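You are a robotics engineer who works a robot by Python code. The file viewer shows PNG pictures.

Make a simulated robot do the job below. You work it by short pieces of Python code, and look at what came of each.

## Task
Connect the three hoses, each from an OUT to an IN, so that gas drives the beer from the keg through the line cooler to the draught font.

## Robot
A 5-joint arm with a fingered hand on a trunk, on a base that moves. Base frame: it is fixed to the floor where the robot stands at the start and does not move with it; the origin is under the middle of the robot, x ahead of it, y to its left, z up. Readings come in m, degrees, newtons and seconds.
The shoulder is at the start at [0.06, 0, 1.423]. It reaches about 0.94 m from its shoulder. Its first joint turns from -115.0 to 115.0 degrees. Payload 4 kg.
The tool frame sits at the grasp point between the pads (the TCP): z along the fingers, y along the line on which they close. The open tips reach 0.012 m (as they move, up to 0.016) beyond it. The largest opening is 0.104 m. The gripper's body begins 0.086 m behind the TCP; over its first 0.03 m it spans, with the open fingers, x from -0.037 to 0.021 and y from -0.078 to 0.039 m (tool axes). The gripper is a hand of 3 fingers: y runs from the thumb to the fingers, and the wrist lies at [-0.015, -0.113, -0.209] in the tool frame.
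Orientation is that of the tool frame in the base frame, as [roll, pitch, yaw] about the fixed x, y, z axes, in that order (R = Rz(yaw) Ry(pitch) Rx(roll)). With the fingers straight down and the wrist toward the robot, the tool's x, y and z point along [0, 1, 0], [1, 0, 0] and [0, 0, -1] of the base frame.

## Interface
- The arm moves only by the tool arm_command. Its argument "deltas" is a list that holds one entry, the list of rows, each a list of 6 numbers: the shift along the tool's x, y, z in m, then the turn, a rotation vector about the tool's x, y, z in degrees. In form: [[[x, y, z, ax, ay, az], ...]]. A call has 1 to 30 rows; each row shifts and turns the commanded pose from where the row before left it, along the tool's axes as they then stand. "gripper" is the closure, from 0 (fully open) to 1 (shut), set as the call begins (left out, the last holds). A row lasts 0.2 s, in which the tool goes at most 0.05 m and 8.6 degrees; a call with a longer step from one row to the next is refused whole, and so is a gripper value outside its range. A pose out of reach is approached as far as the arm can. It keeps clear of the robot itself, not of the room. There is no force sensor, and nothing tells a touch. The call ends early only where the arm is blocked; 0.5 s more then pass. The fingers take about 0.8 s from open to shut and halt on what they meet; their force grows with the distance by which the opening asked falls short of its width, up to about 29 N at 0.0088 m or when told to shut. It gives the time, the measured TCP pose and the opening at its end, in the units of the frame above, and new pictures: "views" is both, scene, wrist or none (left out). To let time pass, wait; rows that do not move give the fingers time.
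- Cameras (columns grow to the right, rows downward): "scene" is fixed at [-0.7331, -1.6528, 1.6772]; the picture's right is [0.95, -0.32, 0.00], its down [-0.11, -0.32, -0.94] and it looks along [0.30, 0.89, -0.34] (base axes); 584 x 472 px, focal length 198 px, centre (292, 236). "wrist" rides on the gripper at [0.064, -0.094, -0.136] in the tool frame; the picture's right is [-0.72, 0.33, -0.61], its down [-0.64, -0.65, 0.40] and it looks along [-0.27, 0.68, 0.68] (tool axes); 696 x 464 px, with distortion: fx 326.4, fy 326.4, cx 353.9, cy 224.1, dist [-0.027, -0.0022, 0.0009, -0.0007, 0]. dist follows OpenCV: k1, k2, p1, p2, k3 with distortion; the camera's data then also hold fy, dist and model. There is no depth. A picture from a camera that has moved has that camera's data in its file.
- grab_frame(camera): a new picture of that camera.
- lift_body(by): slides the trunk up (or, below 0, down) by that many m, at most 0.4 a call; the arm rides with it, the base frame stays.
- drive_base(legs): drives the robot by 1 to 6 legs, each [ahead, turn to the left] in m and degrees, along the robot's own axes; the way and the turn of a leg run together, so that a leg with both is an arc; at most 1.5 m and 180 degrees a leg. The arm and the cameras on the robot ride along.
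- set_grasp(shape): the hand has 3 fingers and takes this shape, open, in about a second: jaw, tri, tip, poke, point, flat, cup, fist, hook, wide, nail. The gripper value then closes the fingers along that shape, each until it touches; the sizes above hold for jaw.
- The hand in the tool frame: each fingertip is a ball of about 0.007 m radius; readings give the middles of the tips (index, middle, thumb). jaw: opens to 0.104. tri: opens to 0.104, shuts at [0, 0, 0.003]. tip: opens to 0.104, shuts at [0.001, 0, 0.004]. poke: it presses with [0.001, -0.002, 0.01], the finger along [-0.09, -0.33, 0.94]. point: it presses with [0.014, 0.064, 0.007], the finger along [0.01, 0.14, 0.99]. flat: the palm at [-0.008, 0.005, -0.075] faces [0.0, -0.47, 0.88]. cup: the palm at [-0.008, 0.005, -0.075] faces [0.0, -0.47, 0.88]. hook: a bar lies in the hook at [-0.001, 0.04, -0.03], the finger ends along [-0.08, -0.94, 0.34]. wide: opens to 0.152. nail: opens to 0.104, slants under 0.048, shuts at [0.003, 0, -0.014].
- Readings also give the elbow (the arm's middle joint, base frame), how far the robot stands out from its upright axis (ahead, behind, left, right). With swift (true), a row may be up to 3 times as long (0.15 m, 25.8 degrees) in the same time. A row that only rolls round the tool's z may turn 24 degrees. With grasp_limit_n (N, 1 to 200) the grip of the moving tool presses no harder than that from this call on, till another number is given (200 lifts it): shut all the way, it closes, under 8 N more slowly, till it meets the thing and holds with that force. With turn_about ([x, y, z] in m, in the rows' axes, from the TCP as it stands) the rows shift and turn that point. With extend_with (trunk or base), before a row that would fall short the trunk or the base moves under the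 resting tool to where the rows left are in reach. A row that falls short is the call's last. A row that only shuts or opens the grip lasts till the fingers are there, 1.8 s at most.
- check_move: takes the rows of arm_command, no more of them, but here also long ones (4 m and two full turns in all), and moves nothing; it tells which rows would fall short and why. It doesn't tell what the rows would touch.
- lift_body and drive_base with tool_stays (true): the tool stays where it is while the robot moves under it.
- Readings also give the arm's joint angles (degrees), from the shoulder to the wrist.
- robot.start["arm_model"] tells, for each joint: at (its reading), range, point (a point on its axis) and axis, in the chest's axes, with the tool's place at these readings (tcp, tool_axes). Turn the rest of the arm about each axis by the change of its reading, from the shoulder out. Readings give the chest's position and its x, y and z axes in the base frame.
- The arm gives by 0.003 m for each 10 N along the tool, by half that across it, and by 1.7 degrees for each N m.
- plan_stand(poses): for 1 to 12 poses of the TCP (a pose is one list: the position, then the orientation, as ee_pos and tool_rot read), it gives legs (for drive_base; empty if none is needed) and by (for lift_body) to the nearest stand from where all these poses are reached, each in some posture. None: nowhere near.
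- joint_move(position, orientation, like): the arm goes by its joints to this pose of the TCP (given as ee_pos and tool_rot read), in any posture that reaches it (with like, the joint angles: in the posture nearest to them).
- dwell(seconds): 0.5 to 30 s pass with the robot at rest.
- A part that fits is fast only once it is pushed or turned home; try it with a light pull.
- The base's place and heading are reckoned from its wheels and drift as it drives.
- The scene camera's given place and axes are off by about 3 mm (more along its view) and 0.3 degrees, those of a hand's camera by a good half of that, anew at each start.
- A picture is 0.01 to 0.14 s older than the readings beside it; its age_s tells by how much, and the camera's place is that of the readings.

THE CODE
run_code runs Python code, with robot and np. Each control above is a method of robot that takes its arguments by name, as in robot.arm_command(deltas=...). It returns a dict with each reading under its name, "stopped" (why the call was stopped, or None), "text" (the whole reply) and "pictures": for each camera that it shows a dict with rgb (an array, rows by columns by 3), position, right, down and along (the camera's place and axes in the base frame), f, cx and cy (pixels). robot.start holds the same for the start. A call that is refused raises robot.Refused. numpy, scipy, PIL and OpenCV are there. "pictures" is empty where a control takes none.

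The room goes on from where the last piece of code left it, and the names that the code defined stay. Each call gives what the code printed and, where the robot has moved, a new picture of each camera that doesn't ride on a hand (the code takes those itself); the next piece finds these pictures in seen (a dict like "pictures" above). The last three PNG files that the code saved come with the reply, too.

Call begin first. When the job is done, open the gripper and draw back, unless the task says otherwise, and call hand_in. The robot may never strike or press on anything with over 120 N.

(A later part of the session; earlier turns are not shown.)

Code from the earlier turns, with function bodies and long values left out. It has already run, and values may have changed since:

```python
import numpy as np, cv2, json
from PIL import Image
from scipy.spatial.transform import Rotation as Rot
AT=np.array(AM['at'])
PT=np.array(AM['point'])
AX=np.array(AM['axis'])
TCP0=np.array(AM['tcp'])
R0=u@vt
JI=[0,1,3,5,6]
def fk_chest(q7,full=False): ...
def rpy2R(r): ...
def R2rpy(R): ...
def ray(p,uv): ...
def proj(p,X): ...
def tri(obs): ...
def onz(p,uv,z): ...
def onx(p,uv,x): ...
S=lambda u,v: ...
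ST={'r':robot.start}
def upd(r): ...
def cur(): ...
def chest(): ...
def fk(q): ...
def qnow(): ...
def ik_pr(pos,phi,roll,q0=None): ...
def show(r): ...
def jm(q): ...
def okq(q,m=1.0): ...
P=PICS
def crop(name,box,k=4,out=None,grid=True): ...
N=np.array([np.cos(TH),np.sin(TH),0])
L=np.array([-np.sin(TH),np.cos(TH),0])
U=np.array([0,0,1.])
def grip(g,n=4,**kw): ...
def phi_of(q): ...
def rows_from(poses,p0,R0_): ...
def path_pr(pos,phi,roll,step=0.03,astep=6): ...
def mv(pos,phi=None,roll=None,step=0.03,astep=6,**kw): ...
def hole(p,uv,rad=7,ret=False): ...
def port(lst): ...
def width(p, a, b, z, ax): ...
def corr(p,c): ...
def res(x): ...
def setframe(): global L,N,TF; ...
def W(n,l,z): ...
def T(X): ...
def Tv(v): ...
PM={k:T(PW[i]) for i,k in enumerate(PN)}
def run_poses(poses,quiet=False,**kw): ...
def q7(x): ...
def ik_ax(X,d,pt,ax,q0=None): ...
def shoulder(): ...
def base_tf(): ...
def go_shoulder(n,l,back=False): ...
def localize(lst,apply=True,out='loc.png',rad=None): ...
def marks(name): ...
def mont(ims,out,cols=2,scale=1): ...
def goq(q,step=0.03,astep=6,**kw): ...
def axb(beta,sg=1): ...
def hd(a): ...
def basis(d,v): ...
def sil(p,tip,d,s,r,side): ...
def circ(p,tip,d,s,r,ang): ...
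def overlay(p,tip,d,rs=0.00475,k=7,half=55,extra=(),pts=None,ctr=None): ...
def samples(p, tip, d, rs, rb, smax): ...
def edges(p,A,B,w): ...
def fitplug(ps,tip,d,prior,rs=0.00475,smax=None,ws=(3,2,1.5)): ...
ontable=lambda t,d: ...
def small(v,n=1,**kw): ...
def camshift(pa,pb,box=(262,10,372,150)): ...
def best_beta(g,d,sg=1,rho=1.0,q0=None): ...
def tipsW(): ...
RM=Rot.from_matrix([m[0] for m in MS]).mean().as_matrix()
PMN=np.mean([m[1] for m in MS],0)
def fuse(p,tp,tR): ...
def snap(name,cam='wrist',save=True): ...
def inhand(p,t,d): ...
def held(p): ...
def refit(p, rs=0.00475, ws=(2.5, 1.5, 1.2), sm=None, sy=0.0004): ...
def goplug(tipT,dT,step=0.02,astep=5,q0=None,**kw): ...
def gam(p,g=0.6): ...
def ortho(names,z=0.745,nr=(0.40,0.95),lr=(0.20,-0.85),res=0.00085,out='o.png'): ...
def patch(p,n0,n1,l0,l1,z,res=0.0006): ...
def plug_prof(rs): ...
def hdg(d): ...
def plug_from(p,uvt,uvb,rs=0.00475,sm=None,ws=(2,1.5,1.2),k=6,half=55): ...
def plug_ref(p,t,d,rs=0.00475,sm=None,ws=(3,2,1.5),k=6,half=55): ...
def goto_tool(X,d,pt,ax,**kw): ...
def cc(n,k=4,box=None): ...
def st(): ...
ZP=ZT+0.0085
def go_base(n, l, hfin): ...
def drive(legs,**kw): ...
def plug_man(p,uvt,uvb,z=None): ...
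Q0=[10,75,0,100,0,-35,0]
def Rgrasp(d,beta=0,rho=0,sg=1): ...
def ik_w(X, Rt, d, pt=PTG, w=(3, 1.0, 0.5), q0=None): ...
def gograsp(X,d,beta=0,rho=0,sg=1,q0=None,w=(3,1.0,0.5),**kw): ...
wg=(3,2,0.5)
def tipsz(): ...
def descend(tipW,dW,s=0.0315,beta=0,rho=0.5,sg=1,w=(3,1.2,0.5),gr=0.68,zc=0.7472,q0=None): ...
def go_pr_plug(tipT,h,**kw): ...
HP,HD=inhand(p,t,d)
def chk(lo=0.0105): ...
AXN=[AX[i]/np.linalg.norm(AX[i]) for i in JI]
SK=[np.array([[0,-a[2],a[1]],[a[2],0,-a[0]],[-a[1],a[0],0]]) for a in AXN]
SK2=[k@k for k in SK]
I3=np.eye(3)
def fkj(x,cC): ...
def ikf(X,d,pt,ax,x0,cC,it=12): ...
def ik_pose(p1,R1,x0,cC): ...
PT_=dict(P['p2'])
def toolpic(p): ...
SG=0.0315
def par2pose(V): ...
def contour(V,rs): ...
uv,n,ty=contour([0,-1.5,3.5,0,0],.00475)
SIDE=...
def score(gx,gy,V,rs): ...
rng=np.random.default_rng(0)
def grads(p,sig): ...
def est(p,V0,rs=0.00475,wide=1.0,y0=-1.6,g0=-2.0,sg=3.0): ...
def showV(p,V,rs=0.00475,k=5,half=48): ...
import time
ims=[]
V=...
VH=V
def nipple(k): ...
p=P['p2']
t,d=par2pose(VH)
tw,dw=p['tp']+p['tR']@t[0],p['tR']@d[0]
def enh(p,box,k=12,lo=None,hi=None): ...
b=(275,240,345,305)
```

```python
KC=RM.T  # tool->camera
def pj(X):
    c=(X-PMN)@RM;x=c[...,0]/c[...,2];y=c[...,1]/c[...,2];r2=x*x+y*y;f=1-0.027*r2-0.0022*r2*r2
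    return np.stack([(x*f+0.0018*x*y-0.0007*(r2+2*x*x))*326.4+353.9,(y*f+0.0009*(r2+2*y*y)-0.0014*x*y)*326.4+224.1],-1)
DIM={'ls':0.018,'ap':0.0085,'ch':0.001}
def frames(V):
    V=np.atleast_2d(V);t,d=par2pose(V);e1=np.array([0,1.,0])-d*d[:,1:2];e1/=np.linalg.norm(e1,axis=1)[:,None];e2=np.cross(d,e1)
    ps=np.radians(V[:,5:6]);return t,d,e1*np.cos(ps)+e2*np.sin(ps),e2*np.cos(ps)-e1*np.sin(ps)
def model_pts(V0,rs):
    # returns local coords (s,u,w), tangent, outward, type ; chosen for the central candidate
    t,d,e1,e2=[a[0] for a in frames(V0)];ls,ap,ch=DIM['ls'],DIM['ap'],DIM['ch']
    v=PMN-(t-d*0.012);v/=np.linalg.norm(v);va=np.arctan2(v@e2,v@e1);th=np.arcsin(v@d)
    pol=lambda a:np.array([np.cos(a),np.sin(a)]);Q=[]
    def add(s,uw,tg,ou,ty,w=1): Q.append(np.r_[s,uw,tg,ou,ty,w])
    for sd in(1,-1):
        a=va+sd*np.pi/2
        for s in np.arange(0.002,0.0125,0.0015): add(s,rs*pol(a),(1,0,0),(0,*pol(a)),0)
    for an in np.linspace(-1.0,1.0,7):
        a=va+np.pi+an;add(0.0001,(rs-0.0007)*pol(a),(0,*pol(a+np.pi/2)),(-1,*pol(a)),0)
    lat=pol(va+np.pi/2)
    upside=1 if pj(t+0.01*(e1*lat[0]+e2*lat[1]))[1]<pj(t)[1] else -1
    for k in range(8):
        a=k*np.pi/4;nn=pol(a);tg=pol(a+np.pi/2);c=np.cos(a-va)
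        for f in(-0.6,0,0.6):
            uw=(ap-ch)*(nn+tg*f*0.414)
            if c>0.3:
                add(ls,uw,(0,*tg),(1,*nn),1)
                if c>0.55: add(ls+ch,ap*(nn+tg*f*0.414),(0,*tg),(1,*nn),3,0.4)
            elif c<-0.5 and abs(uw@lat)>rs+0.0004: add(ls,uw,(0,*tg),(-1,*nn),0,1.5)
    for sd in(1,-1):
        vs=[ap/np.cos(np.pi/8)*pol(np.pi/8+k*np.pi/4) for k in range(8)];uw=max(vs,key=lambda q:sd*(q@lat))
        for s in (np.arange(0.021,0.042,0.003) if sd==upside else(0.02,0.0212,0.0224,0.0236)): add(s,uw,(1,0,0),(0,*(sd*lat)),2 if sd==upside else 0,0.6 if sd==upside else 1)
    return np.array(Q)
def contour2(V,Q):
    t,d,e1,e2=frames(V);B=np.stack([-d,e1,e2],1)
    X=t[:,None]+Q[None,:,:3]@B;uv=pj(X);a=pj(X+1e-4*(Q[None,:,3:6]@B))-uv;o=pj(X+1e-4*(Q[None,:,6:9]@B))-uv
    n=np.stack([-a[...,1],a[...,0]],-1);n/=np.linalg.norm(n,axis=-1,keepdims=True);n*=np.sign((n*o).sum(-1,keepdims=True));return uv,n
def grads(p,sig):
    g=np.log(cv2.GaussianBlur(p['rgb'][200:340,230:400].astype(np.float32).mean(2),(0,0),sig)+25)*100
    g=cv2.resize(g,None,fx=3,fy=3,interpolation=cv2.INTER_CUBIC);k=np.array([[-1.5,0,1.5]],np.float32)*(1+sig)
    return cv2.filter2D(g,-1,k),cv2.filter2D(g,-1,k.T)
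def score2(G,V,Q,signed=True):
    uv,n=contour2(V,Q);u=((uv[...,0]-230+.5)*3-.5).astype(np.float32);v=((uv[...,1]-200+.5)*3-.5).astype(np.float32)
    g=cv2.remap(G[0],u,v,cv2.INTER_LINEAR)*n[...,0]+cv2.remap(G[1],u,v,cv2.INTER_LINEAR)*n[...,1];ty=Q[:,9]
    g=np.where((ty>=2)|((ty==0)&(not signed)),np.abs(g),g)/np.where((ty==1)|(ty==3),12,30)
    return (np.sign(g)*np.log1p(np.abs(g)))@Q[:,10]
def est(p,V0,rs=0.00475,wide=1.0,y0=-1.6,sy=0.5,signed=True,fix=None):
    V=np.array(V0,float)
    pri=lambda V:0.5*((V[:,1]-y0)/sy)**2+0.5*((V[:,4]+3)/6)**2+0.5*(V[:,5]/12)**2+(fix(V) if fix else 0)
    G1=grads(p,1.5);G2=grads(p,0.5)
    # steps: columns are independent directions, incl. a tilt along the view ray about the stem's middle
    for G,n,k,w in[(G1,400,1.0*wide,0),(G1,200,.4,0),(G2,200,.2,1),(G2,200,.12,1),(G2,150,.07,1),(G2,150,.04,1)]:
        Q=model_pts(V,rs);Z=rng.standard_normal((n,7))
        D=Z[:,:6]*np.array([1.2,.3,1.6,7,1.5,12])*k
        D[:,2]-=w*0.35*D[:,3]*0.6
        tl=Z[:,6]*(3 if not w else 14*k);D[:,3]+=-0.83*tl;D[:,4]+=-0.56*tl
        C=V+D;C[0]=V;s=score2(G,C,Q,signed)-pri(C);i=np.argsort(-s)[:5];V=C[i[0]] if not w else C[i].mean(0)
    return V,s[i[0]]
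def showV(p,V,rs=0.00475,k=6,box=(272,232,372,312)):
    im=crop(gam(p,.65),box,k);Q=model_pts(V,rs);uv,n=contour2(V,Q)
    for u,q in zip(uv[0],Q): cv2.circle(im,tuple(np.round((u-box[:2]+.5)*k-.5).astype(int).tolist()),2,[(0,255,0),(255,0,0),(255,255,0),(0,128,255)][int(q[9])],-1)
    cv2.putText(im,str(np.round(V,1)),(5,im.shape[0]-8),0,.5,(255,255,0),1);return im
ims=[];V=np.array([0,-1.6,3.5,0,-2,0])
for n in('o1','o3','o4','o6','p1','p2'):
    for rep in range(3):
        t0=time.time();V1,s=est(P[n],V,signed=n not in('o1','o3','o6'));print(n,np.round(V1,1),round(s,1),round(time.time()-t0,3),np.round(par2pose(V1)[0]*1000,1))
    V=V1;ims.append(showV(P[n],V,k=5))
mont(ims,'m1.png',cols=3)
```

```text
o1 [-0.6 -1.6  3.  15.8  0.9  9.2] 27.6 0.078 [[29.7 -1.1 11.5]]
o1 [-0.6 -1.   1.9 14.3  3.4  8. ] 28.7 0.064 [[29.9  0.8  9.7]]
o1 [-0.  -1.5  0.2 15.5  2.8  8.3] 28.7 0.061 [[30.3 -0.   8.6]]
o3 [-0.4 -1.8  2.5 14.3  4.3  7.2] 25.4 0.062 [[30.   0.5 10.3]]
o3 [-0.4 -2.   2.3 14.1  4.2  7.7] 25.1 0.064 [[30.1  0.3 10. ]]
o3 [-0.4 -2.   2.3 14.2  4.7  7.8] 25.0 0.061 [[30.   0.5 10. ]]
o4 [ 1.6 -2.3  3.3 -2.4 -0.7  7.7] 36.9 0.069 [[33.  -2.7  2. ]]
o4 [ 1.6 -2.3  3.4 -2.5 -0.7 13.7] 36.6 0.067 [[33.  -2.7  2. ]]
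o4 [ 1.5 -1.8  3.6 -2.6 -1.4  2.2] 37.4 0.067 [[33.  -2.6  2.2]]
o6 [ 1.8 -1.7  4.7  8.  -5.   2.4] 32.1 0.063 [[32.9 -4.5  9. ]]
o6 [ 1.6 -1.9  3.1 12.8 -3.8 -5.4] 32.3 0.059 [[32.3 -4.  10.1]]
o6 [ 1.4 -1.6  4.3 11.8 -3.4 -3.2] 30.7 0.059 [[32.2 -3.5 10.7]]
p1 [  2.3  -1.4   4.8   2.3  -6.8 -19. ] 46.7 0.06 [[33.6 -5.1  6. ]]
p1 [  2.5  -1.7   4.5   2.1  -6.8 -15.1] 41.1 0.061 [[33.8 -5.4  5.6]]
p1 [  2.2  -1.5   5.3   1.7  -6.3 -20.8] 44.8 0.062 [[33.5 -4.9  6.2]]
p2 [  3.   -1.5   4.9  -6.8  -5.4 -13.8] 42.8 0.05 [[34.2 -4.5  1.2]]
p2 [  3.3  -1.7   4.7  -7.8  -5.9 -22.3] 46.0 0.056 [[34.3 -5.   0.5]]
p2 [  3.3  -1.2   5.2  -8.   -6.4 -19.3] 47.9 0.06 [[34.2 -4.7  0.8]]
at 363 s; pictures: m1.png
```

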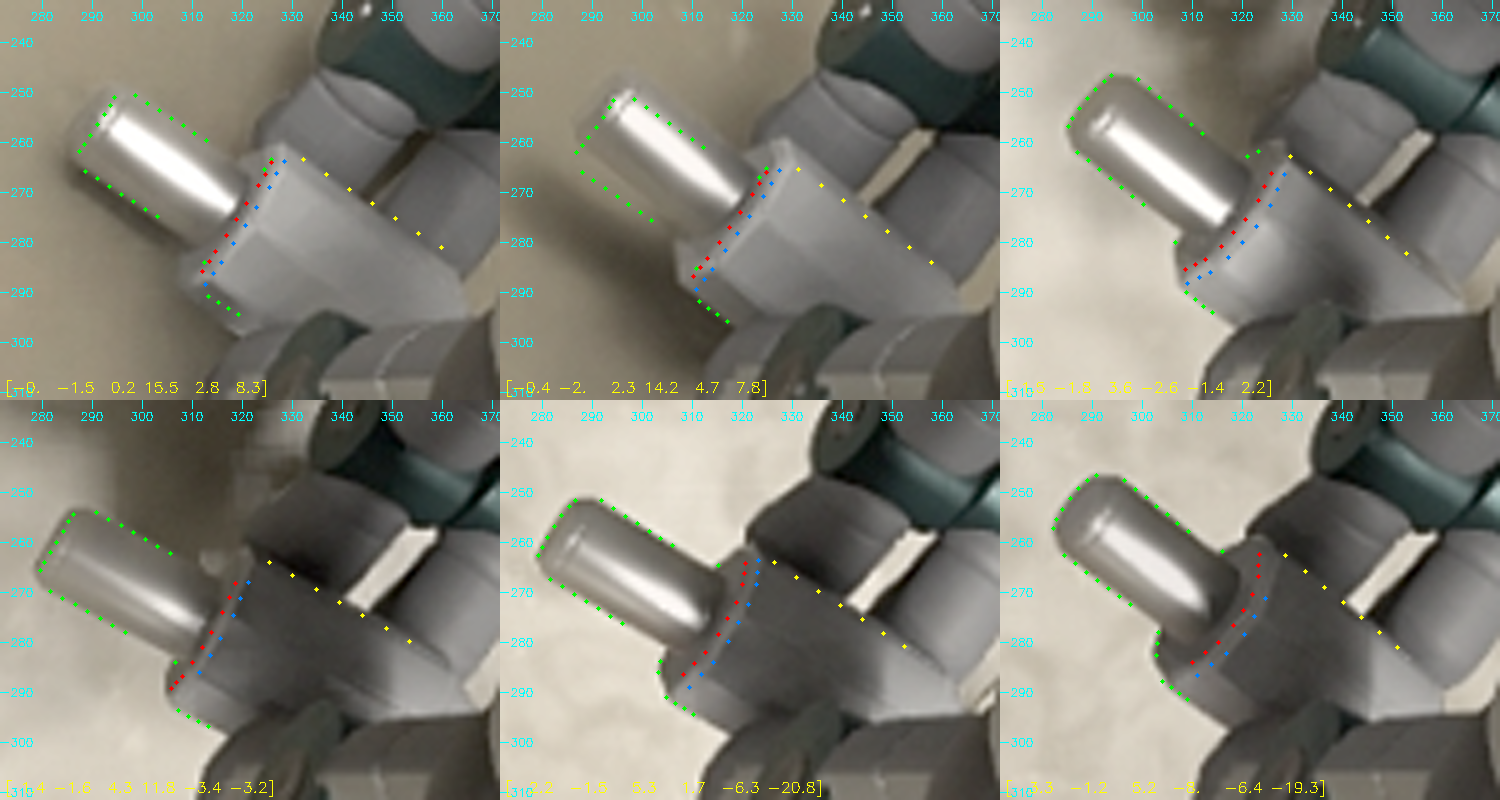

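```python
def rv(R): return Rot.from_matrix(R).as_rotvec(degrees=True)
def xnow(p=None):
    cC=chest();pp,R=(p['tp'],p['tR']) if p is not None else cur();return ik_pose(pp,R,qnow()[JI],cC),cC
def rows_x(xs,x0,cC):
    p,R=fkj(x0,cC)[:2];rows=[]
    for x in xs:
        p1,R1=fkj(x,cC)[:2];rows.append(np.r_[R.T@(p1-p),rv(R.T@R1)].tolist());p,R=p1,R1
    return rows
def plugpath(x0,cC,pt,ax,way):
    # way: list of (tip world, dir world, rows)
    p,R=fkj(x0,cC)[:2];t0,d0=p+R@pt,R@ax;xs=[];x=x0
    for t1,d1,n in way:
        for f in np.arange(1,n+1)/n:
            d=d0+(d1-d0)*f;x,e=ikf(t0+(t1-t0)*f,d/np.linalg.norm(d),pt,ax,x,cC)
            if e>3e-4 or not okq(q7(x),0.5): raise Exception(f'no ik {x} {e}')
            xs.append(x)
        t0,d0=t1,d1
    return xs
def send(rows,**kw):
    r=upd(robot.arm_command(deltas=[rows],**kw))
    if r['stopped']: print('STOPPED',r['stopped'])
    return r
x0,cC=xnow();xs=plugpath(x0,cC,HP,HD,[(W(0.79,-0.215,0.98),N,2),(W(0.77,-0.22,0.795),N,5)]);rows=rows_x(xs,x0,cC)
snap('p3',save=False);r=upd(robot.dwell(seconds=0.5));st();snap('p4',save=False)
send(rows);st();snap('p5')
V=np.array([3.3,-1.5,5,-15,-6,-15]);ims=[]
for n in('p3','p4','p5'):
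    V,s=est(P[n],V,wide=1.3);print(n,np.round(V,1),round(s,1));ims.append(showV(P[n],V,k=5))
mont(ims,'m1.png',cols=3)
```

```text
t 367.1 op 0.0112 [[0.0092, 0.011, 0.0036], [-0.0094, 0.0131, 0.0042], [0.0005, -0.0149, 0.0032]]
t 369.2 op 0.0111 [[0.0081, 0.012, 0.0054], [-0.0092, 0.0107, 0.0029], [0.0001, -0.0141, 0.0029]]
p3 [  2.6  -1.6   4.2 -20.3 -10.5  -6.1] 41.5
p4 [  0.7  -1.8   4.2 -14.3  -5.3 -12.6] 38.1
p5 [ -1.2  -1.9   5.3 -46.5  -4.4 -16.1] 16.2
at 370 s; pictures: scene, p5.png, m1.png
```

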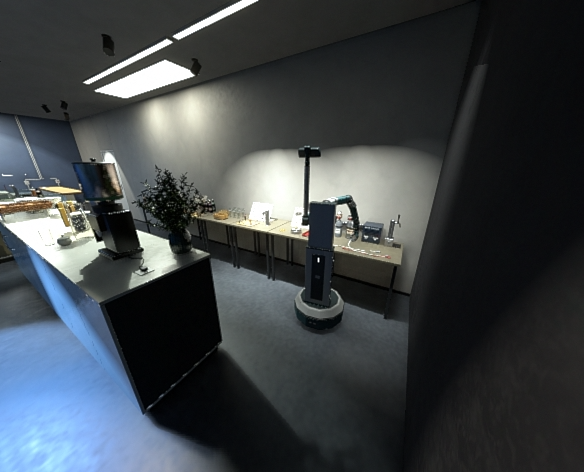

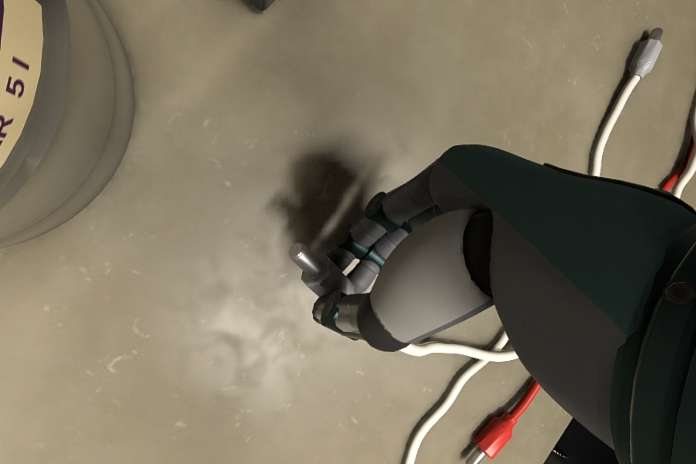

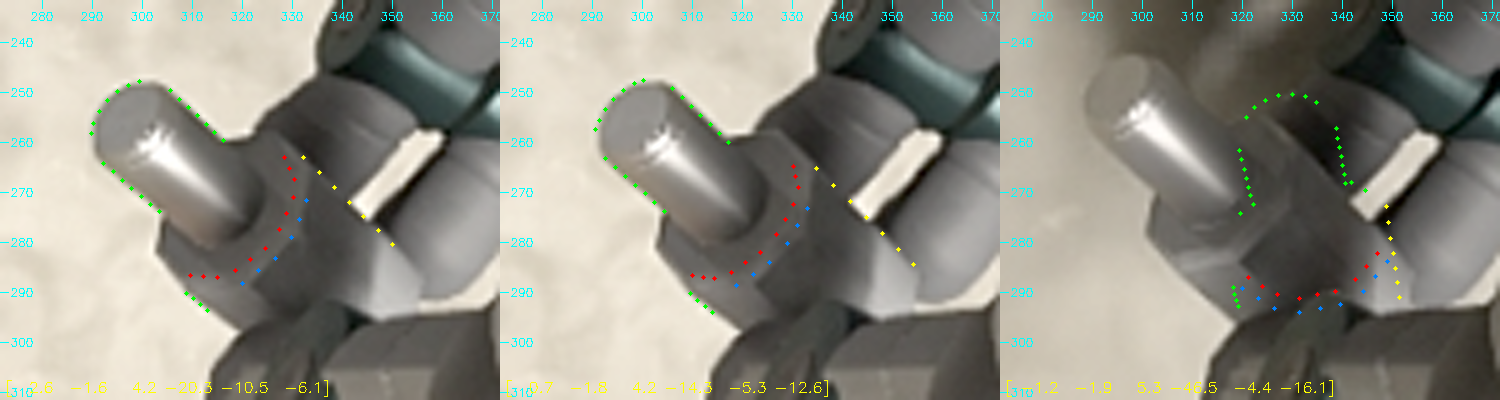

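```python
ims=[]
for n,V0,y0 in[('d7',[0,-1,4,15,-4,0],-0.6),('i3',[0,-5.5,6,0,0,0],-5.5),('i4',[0,-5.5,6,3,0,0],-5.5),('i5',[0,-5.5,6,8,0,0],-5.5),('o5',[1.5,-1.6,4,2,-2,0],-1.6),('p5',[2,-1.6,3,-15,-6,-10],-1.6)]:
    best=max([est(P[n],V0,y0=y0,wide=0.7,signed=n in('d7','i3','i4')) for _ in range(6)],key=lambda a:a[1]);print(n,np.round(best[0],1),best[1]);ims.append(showV(P[n],best[0],k=5))
mont(ims,'m1.png',cols=3)
```

```text
d7 [ 0.6 -1.   5.3 24.4 -2.9  2.9] 33.36081078364605
i3 [-0.5 -5.5  6.3 -0.8  2.   4.9] 37.780141412513196
i4 [-0.9 -5.6  5.9  2.  -0.9  6.9] 27.25133308849397
i5 [-0.4 -5.5  7.6  9.3 -1.7  3.9] 26.198695502412818
o5 [ 1.5 -1.8  2.9  2.6 -4.5  1.4] 30.434369503775855
p5 [  3.7  -1.5   3.6 -16.3  -5.1  -7.3] 24.941956702730533
at 370 s; pictures: m1.png
```

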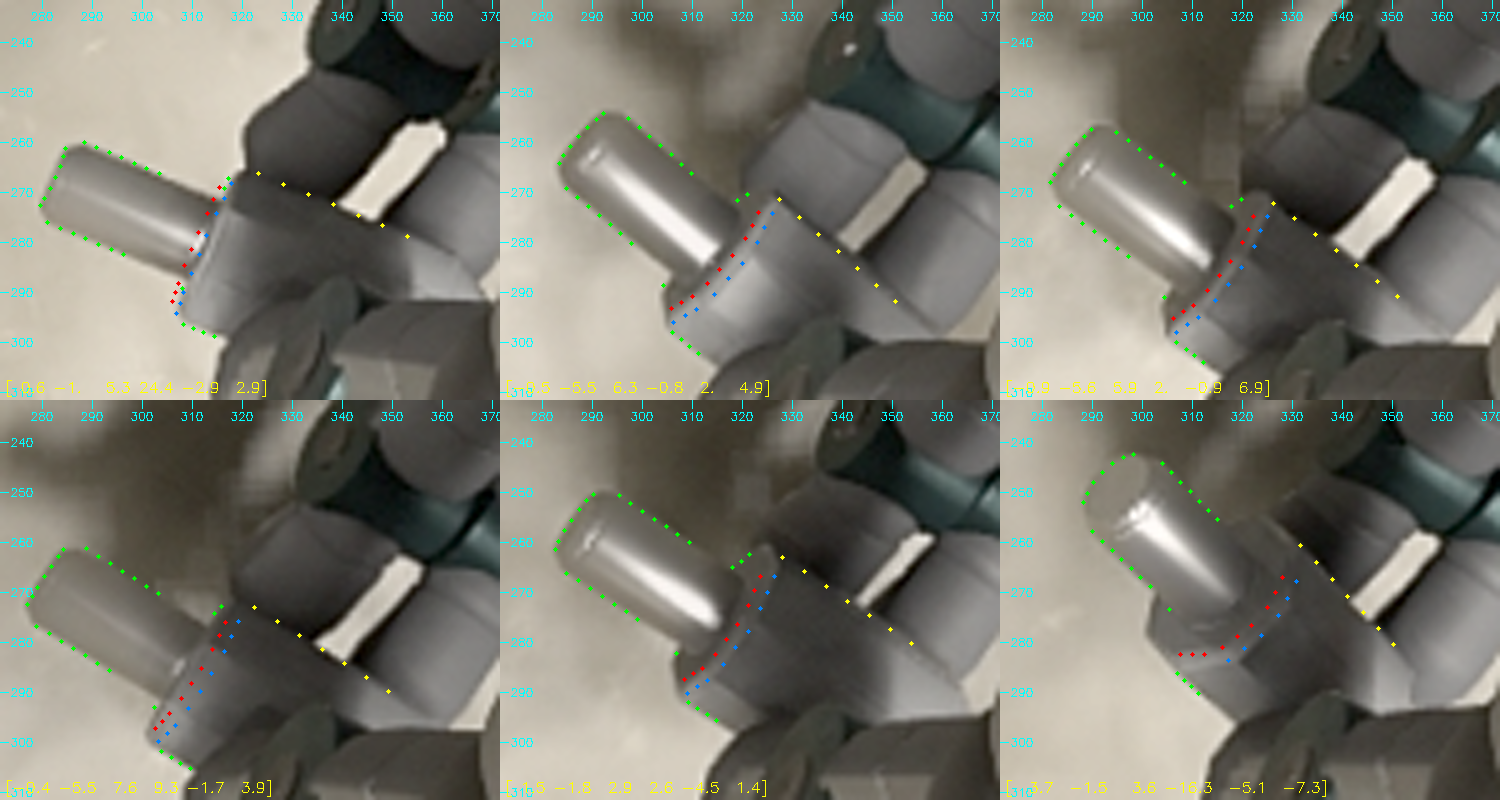

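```python
def go_R(X,d,beta=0,rho=0,sg=1,n=None,w=(3,1.2,0.5),q0=None,**kw):
    # joint-space move, quick
    q,er,e=ik_w(X,Rgrasp(d,beta,rho,sg),d,q0=q0,w=w);x0,cC=xnow();x1=q[JI]
    if e>0.3: raise Exception('no ik')
    p0,R0_=fkj(x0,cC)[:2];p1,R1=fkj(x1,cC)[:2]
    n=n or int(np.ceil(max(np.linalg.norm(p1-p0)/0.035,np.abs(x1-x0).max()/6,np.linalg.norm(rv(R1@R0_.T))/6.5,1)))
    xs=[]
    for f in np.arange(1,n+1)/n:
        x=x0+(x1-x0)*f;xs.append(ik_pose(p0+(p1-p0)*f,fkj(x,cC)[1],x,cC) if f<1 else x)
    return send(rows_x(xs,x0,cC),**kw)
gograsp(W(0.70,-0.10,0.775),hd(82),0,0,w=wg,q0=Q0,step=0.04,astep=8);st()
gograsp(W(0.70,-0.095,0.7515),hd(82),0,0,w=wg,step=0.015);st()
grip(0.80,n=2);grip(0.68,n=3)
gograsp(W(0.70,-0.095,0.80),hd(82),0,0,w=wg,step=0.02)
gograsp(W(0.67,-0.15,0.81),hd(80),0,0,w=wg,step=0.03)
p=snap('q1')
mv(W(0.60,-0.42,0.98),60,0,astep=7);snap('q2',save=False)
mv(W(0.58,-0.62,0.98),55,0,astep=7);snap('q3',save=False)
ortho(['q1','q2','q3'])
```

```text
ori err (rho,beta,yaw) [ 0.  -0.1  0.8] at [ 0.7003 -0.0995  0.779 ] err mm [0.3 0.5 0.5] deg [ 0.09 -0.31 -0.02] q [16.4, 75.3, 0.0, 106.6, 0.0, -39.2, 0.1] op 0.0118 cz 1.2927
t 373.3 op 0.0118 [[0.0089, 0.0131, 0.0035], [-0.0092, 0.0107, 0.0029], [-0.0011, -0.0144, 0.0024]]
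ori err (rho,beta,yaw) [ 0.  -0.1  1.3] at [ 0.7008 -0.0957  0.7548] err mm [ 0.8 -0.7 -0.2] deg [-0.15 -0.28 -0.03] q [15.8, 79.1, 0.0, 103.2, 0.0, -39.6, 0.2] op 0.0121 cz 1.2929
t 374.4 op 0.0121 [[0.0096, 0.0119, 0.0042], [-0.0092, 0.0107, 0.0029], [0.0008, -0.0139, 0.0032]]
ori err (rho,beta,yaw) [ 0.  -0.1  1.3] at [ 0.7003 -0.0958  0.8037] err mm [ 0.3 -0.8  0.2] deg [ 0.11  0.19 -0.12] q [15.9, 70.8, 0.0, 109.9, 0.0, -37.4, 0.3] op 0.0336 cz 1.2927
ori err (rho,beta,yaw) [ 0.   0.3 -3.4] at [ 0.6703 -0.1497  0.8128] err mm [ 0.3  0.2 -0.7] deg [ 0.11 -0.02 -0.13] q [23.0, 69.1, 0.0, 114.9, 0.0, -41.1, -0.4] op 0.0336 cz 1.2927
at [ 0.6012 -0.4198  0.9809] err mm [1.2 0.2 0.9] deg [-0.13  0.14  0.49] q [54.8, 43.5, 0.0, 112.8, 0.0, -6.4, -0.3] op 0.0336 cz 1.2927
at [ 0.5803 -0.6188  0.9791] err mm [ 0.3  1.2 -0.9] deg [ 0.27 -0.08 -0.23] q [68.3, 57.6, 0.0, 82.9, 0.0, 4.8, 0.3] op 0.0336 cz 1.2927
at 383 s; pictures: scene, q1.png, o.png
```

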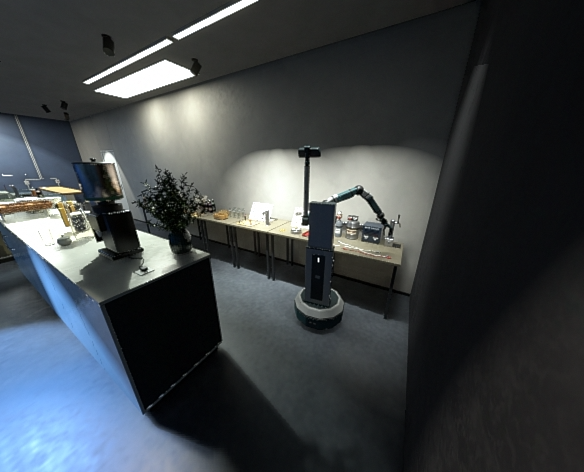

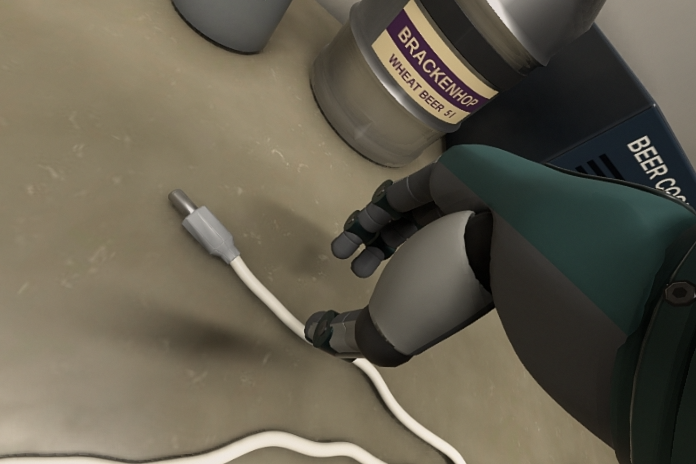

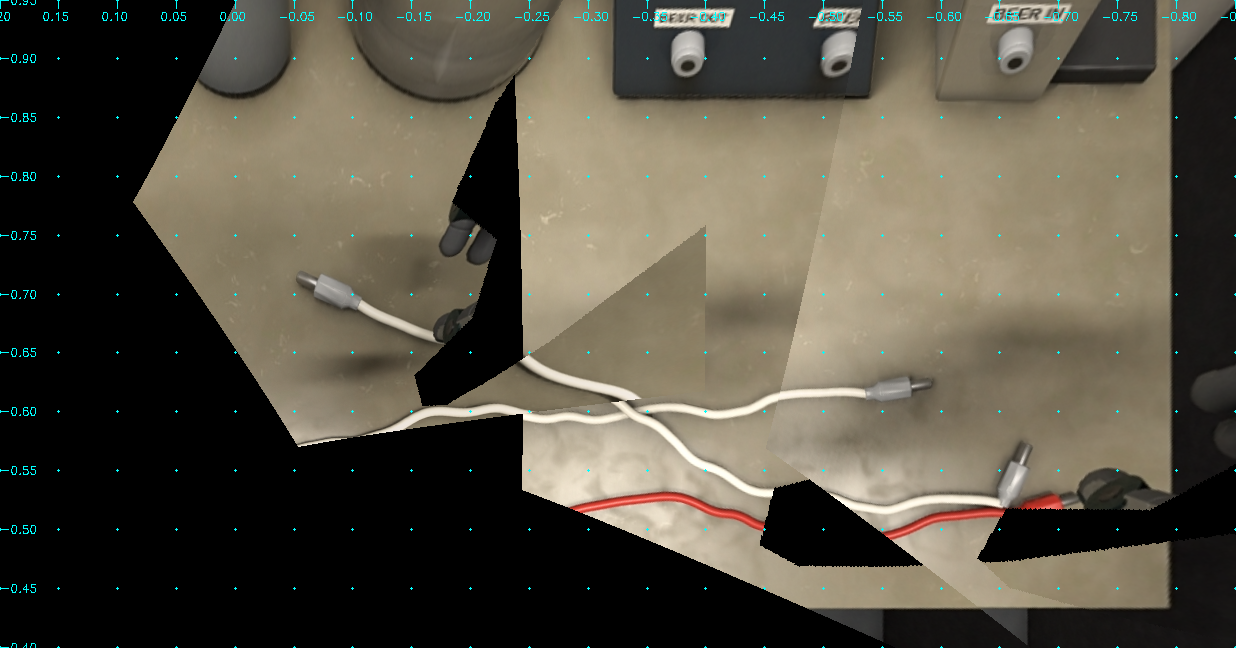

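```python
tipW,dW=plug_man(P['q1'],(174,194.5),(233,258))
mv(W(0.66,-0.15,0.86),55,10,astep=7)
descend(tipW,dW,s=0.0305,beta=0,rho=0,w=(3,0.5,0.6),zc=0.7497,gr=0.70,q0=Q0)
p=snap('r0',save=False)
Image.fromarray(overlay(gam(p,.75),tipW,dW,k=7,half=60)).save('m1.png')
```

```text
plug tip [ 0.7116 -0.0543  0.7498] hdg 65.9 len 0.0538
at [ 0.6571 -0.1526  0.8577] err mm [-2.9 -2.6 -2.3] deg [-0.16  0.17 -0.18] q [24.6, 60.7, 0.0, 121.8, 0.0, -37.5, 9.7] op 0.0336 cz 1.2927
ori err (rho,beta,yaw) [  0.1 -10.    5.1] at [ 0.7002 -0.0813  0.7848] err mm [1.3 1.4 1.4] deg [0.02 0.05 0.07] q [15.3, 75.1, 0.0, 108.3, 0.0, -41.9, 16.3] op 0.0329 cz 1.2928
ori err (rho,beta,yaw) [  0.1 -10.    5.1] at [ 0.6999 -0.0822  0.7582] err mm [ 1.   0.5 -1.2] deg [ 0.01 -0.05  0.06] q [15.4, 79.5, 0.0, 104.5, 0.0, -42.5, 16.2] op 0.0331 cz 1.2928
[0.7565 0.7528 0.7551]
ori err (rho,beta,yaw) [  0.1 -10.    5.1] at [ 0.6993 -0.0819  0.7536] err mm [0.4 0.8 0.5] deg [-0.01 -0.05  0.05] q [15.4, 80.3, 0.0, 103.9, 0.0, -42.7, 16.2] op 0.0331 cz 1.2928
[0.7519 0.7482 0.7505]
along [0.0191 0.0359 0.0313] across [ 0.0218  0.0235 -0.0222]
at 390 s; pictures: scene, m1.png
```

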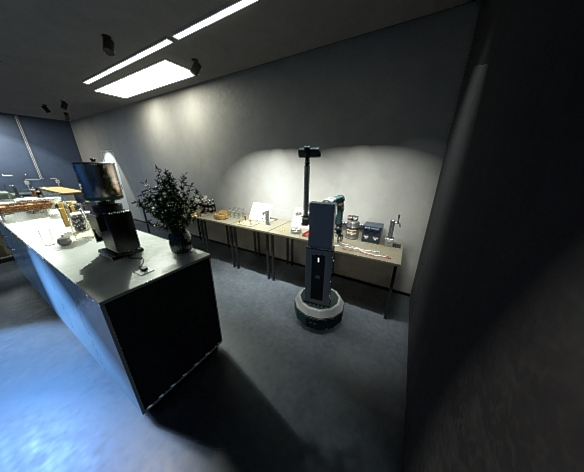

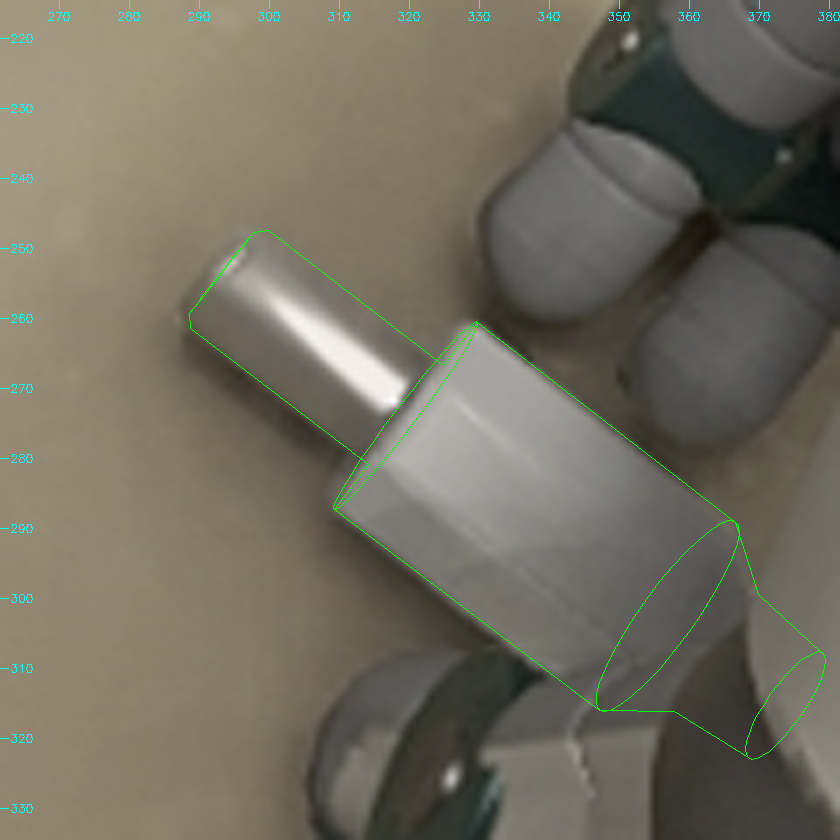

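```python
v=-Tv(dW)*0.0018;small((v[0],v[1],0))
r=grip(1.0,n=5,grasp_limit_n=7);st();print(tipsz())
p=snap('r1',save=False)
def est_table(p,V0,rs=0.00475,n=6):
    def fix(V):
        t,d=par2pose(V);tz=p['tp'][2]+t@p['tR'][2];dz=d@p['tR'][2]
        return 0.5*((tz-dz*0.03-ZP)/0.0004)**2+0.5*(dz/0.012)**2
    return max([est(p,V0,rs=rs,wide=0.35,y0=V0[1],sy=2,signed=False,fix=fix) for _ in range(n)],key=lambda a:a[1])
ft=np.array(ST['r']['fingertips']);ym=(ft[:2,1].mean()+ft[2,1])/2*1000;print('y mid',ym)
V,s=est_table(p,[0,ym,4,10,-1,0]);print(np.round(V,1),s)
Image.fromarray(showV(p,V,k=10)).save('m1.png')
```

```text
t 392.4 op 0.0162 [[0.0092, 0.0134, 0.0045], [-0.0087, 0.0119, 0.0033], [0.0002, -0.0167, 0.002]]
[0.7519 0.75   0.7526]
y mid -2.024999999999999
[ 2.3 -2.   5.   9.8  1.3  1.4] 25.20203817744095
at 392 s; pictures: scene, m1.png
```

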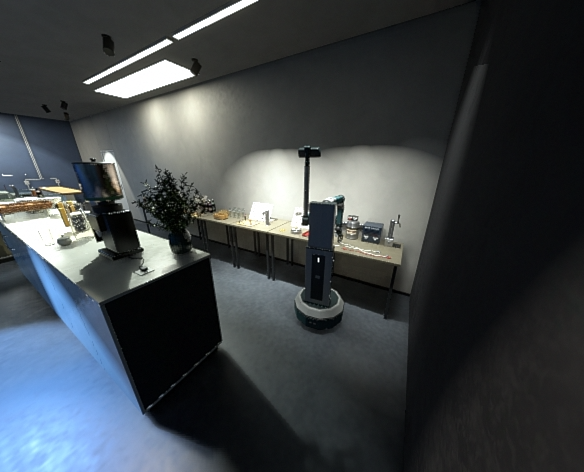

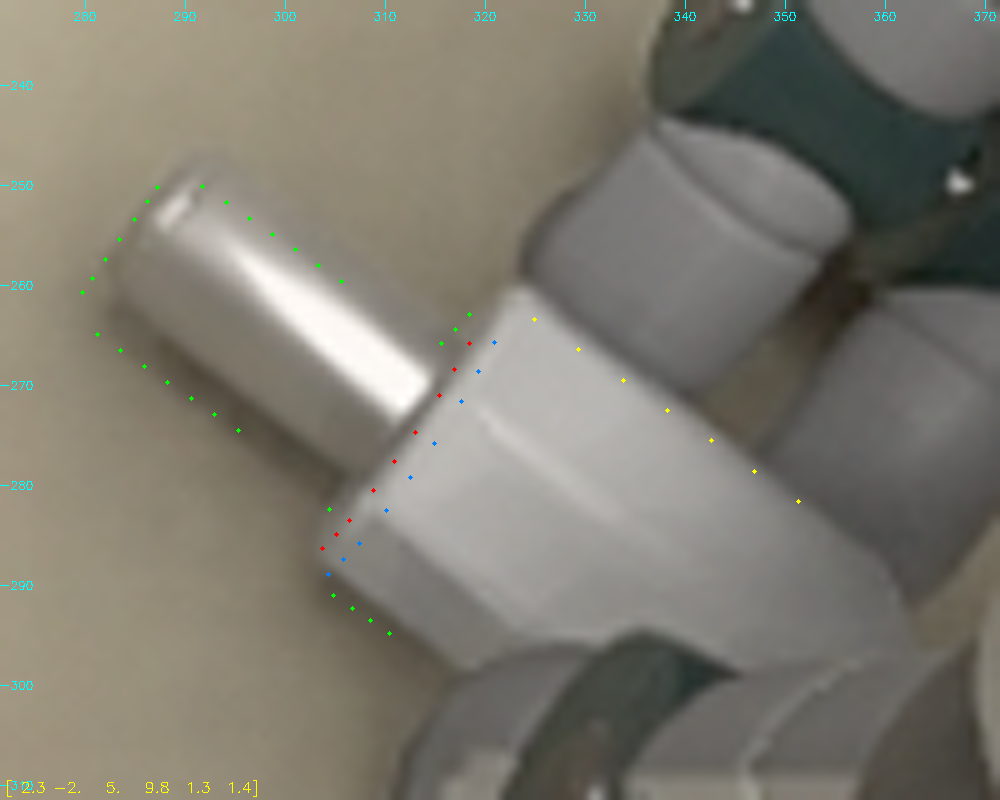

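```python
grip(0.74,n=3)
v=Tv(dW)*0.0022;small((v[0],v[1],-0.001))
r=grip(1.0,n=5,grasp_limit_n=7);st();print(tipsz())
p=snap('r2',save=False)
ft=np.array(ST['r']['fingertips']);ym=(ft[:2,1].mean()+ft[2,1])/2*1000;print('y mid',ym)
V,s=est_table(p,[0,ym,4,10,1,0]);print(np.round(V,1),s)
Image.fromarray(showV(p,V,k=10)).save('m1.png')
def V2h(V): t,d=par2pose(V);return t[0],d[0]
def tnow(): return ST['r']['t']
def ymid(): ft=np.array(ST['r']['fingertips']);return (ft[:2,1].mean()+ft[2,1])/2*1000
def est_first(p,V0,rs,y0,n=3,wide=0.9): return max([est(p,V0,rs=rs,wide=wide,y0=y0) for _ in range(n)],key=lambda a:a[1])
def est_next(p,V0,rs,n=2,wide=0.45):
    fx=lambda V:0.5*((V[:,4]-V0[4])/1.2)**2+0.5*((V[:,5]-V0[5])/4)**2+0.5*((V[:,0]-V0[0])/0.8)**2+0.5*((V[:,2]-V0[2])/0.8)**2
    return max([est(p,V0,rs=rs,wide=wide,y0=V0[1],sy=0.15,fix=fx) for _ in range(n)],key=lambda a:a[1])
LOG=[]
def look(name,V0,rs,first=False,y0=None):
    p=snap(name,save=False);V,s=est_first(p,V0,rs,y0) if first else est_next(p,V0,rs)
    t,d=V2h(V);LOG.append((name,V,rs));print(name,'t',tnow(),'V',np.round(V,1),'s %.0f'%s,'tip',T(p['tp']+p['tR']@t),'dir',np.round(Tv(p['tR']@d),3),'op',ST['r']['opening'])
    return p,V,s
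def aim(p,V,way):
    x0,cC=xnow(p);t,d=V2h(V);return send(rows_x(plugpath(x0,cC,t,d,way),x0,cC))
def showlog(k=None): mont([showV(P[n],V,rs,k=5) for n,V,rs in LOG[-(k or len(LOG)):]],'log.png',cols=3)
def port_at(k,dn,off=(0,0)): return W(PM[k][0]+dn,PM[k][1]+off[0],PM[k][2]+off[1])
def approach(key,V0,rs,y0,rate0=-2.0,off=(0,0),depth=0.007,tag='u'):
    p,V,s=look(tag+'1',V0,rs,True,y0);t1=tnow()
    if s<30 or abs(V[3])>24: print('abort');return V
    Vp=V.copy();Vp[3]+=rate0*1.2
    aim(p,Vp,[(port_at(key,-0.007,off),N,2)])
    p,V2,s=look(tag+'2',Vp,rs);dt=tnow()-t1
    if s<28: print('abort');return V2
    Vp=V2.copy();Vp[2:4]+=(V2-V)[2:4]/dt*0.75*0.8
    aim(p,Vp,[(port_at(key,-0.003,off),N,1),(port_at(key,depth,off),N,2)])
    snap(tag+'3',save=False);st();return Vp
```

```text
t 396.0 op 0.0107 [[0.0086, 0.0129, 0.003], [-0.0092, 0.0115, 0.0044], [-0.0007, -0.0163, 0.0033]]
[0.7526 0.7482 0.7505]
y mid -2.05
[ 0.9 -2.   3.5  9.7  3.   1.7] 29.642682643265555
at 396 s; pictures: scene, m1.png
```

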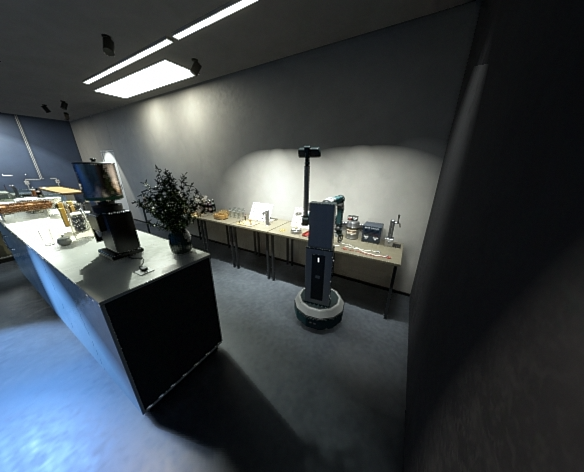

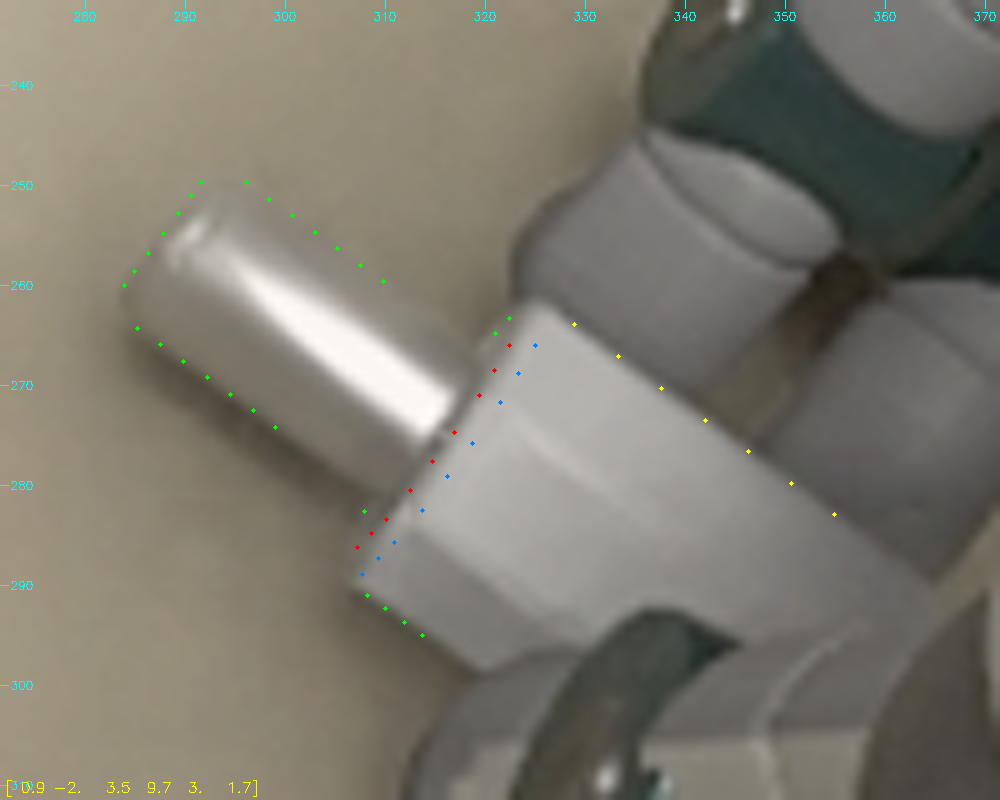

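```python
def carry_rows(pts,x1,x0,cC,n=None,hold=0.0):
    p0,R0_=fkj(x0,cC)[:2];p1,R1=fkj(x1,cC)[:2];pts=np.array([p0]+list(pts)+[p1])
    sl=np.r_[0,np.cumsum(np.linalg.norm(np.diff(pts,axis=0),axis=1))]
    for n in range(int(max(sl[-1]/0.044,1))+1,31):
        xs=[]
        for f in np.arange(1,n+1)/n:
            pp=np.array([np.interp(f*sl[-1],sl,pts[:,i]) for i in range(3)]);g=np.clip((f-hold)/(1-hold),0,1)
            ph=(x0[1:4].sum()*(1-g)+x1[1:4].sum()*g);ro=x0[4]*(1-g)+x1[4]*g
            x=(xs[-1] if xs else x0).copy();x[4]=ro;x[3]=ph-x[1]-x[2]
            for _ in range(8):
                p,R,ps,As=fkj(x,cC);J=np.cross(As,p-ps).T;J3=np.stack([J[:,0],J[:,1]-J[:,3],J[:,2]-J[:,3]],1)
                dx=np.degrees(np.linalg.solve(J3,pp-p));x[:3]+=dx;x[3]=ph-x[1]-x[2]
            if np.linalg.norm(fkj(x,cC)[0]-pp)>3e-4 or not okq(q7(x),0.5): raise Exception(f'carry no ik {x} {T(pp)}')
            xs.append(x)
        rows=np.array(rows_x(xs,x0,cC))
        if np.linalg.norm(rows[:,3:],axis=1).max()<8.3 and np.linalg.norm(rows[:,:3],axis=1).max()<0.049: return rows.tolist()
    raise Exception('too long')
Vt=np.array([1.2,-1.7,4,5,-3,-5]);x0,cC=xnow(P['r2'])
x1,e=ikf(port_at('KO',-0.016),N,*V2h(Vt),[28,54,76,45,72],cC);print(x1,e)
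rows=carry_rows([W(0.70,-0.09,0.80),W(0.745,-0.19,1.0)],x1,x0,cC,hold=0.1);print(len(rows))
LOG.clear()
send(rows,gripper=1.0,grasp_limit_n=18);st()
if ST['r']['opening']>0.008: Vp=approach('KO',Vt,0.00475,-1.8)
else: snap('u3',save=False)
showlog();crop(gam(P['u3'],.7),(235,190,395,330),7,'m1.png')
```

```text
[28.3909 52.7184 79.3768 45.6103 76.277 ] 2.9938178512860045e-07
12
t 398.9 op 0.0106 [[0.0091, 0.0111, 0.0031], [-0.0094, 0.0137, 0.0041], [-0.0004, -0.016, 0.0027]]
u1 t 398.9 V [  1.1  -1.8   3.6   2.6  -1.2 -19.3] s 46 tip [ 0.8318 -0.214   1.0202] dir [ 0.999 -0.051  0.011] op 0.0106
u2 t 400.3 V [  1.4  -1.8   3.8  -0.8  -1.4 -19. ] s 49 tip [ 0.8436 -0.2099  1.0232] dir [ 1.    -0.009  0.025] op 0.0107
t 401.7 op 0.0108 [[0.0091, 0.0111, 0.0031], [-0.0094, 0.0137, 0.0041], [-0.0004, -0.016, 0.0027]]
at 402 s; pictures: scene, log.png, m1.png
```

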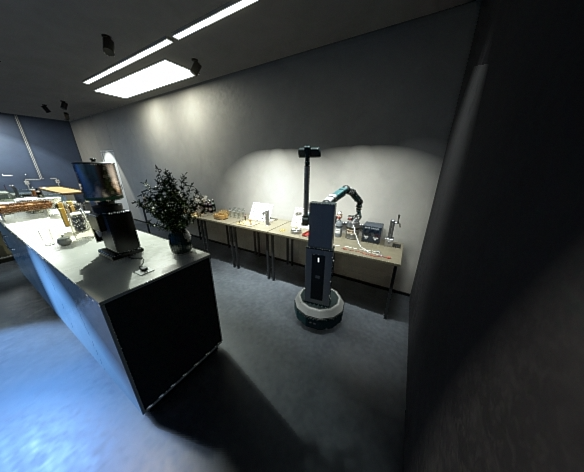

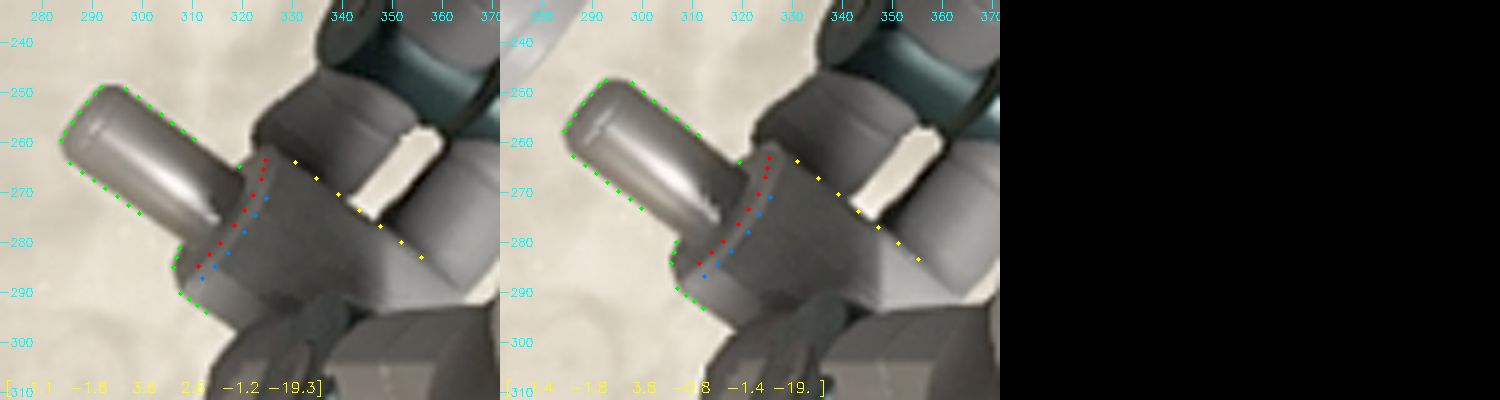

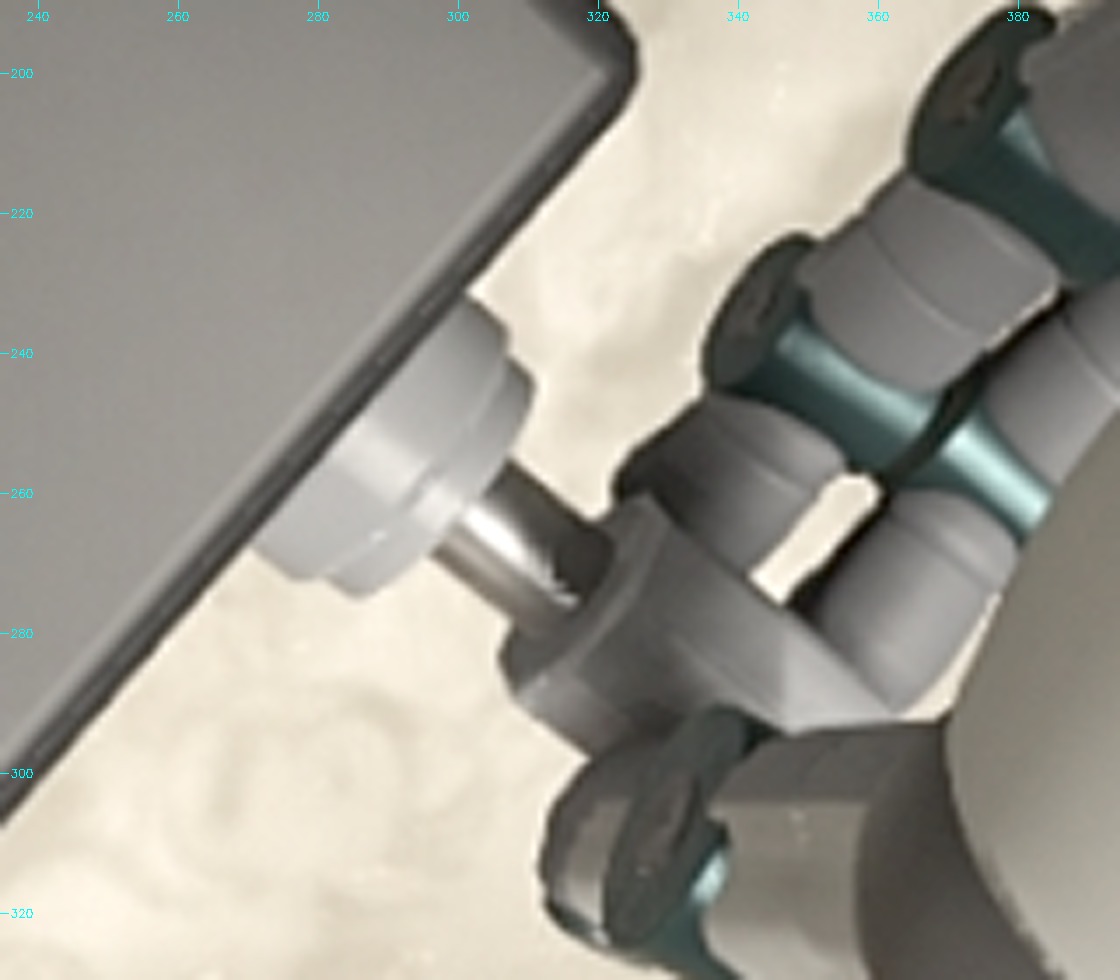

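```python
def push(dn,V,n=3,off=(0,0),**kw):
    x0,cC=xnow();t,d=V2h(V);p,R=fkj(x0,cC)[:2]
    return send(rows_x(plugpath(x0,cC,t,d,[(p+R@t+N*dn+L*off[0]+U*off[1],R@d,n)]),x0,cC),**kw)
n0=T(cur()[0]);print(n0)
push(0.014,Vp,3);p=snap('u4',save=False);st();print(T(cur()[0])-n0,T(p['tp']))
crop(gam(p,.7),(255,205,395,330),8,'m1.png')
```

```text
[ 0.8244 -0.2156  1.0238]
t 402.8 op 0.0109 [[0.009, 0.0111, 0.0046], [-0.01, 0.0127, 0.0045], [-0.0021, -0.0146, 0.0032]]
[ 0.0085 -0.0011 -0.0016] [ 0.8334 -0.2165  1.0217]
at 403 s; pictures: scene, m1.png
```

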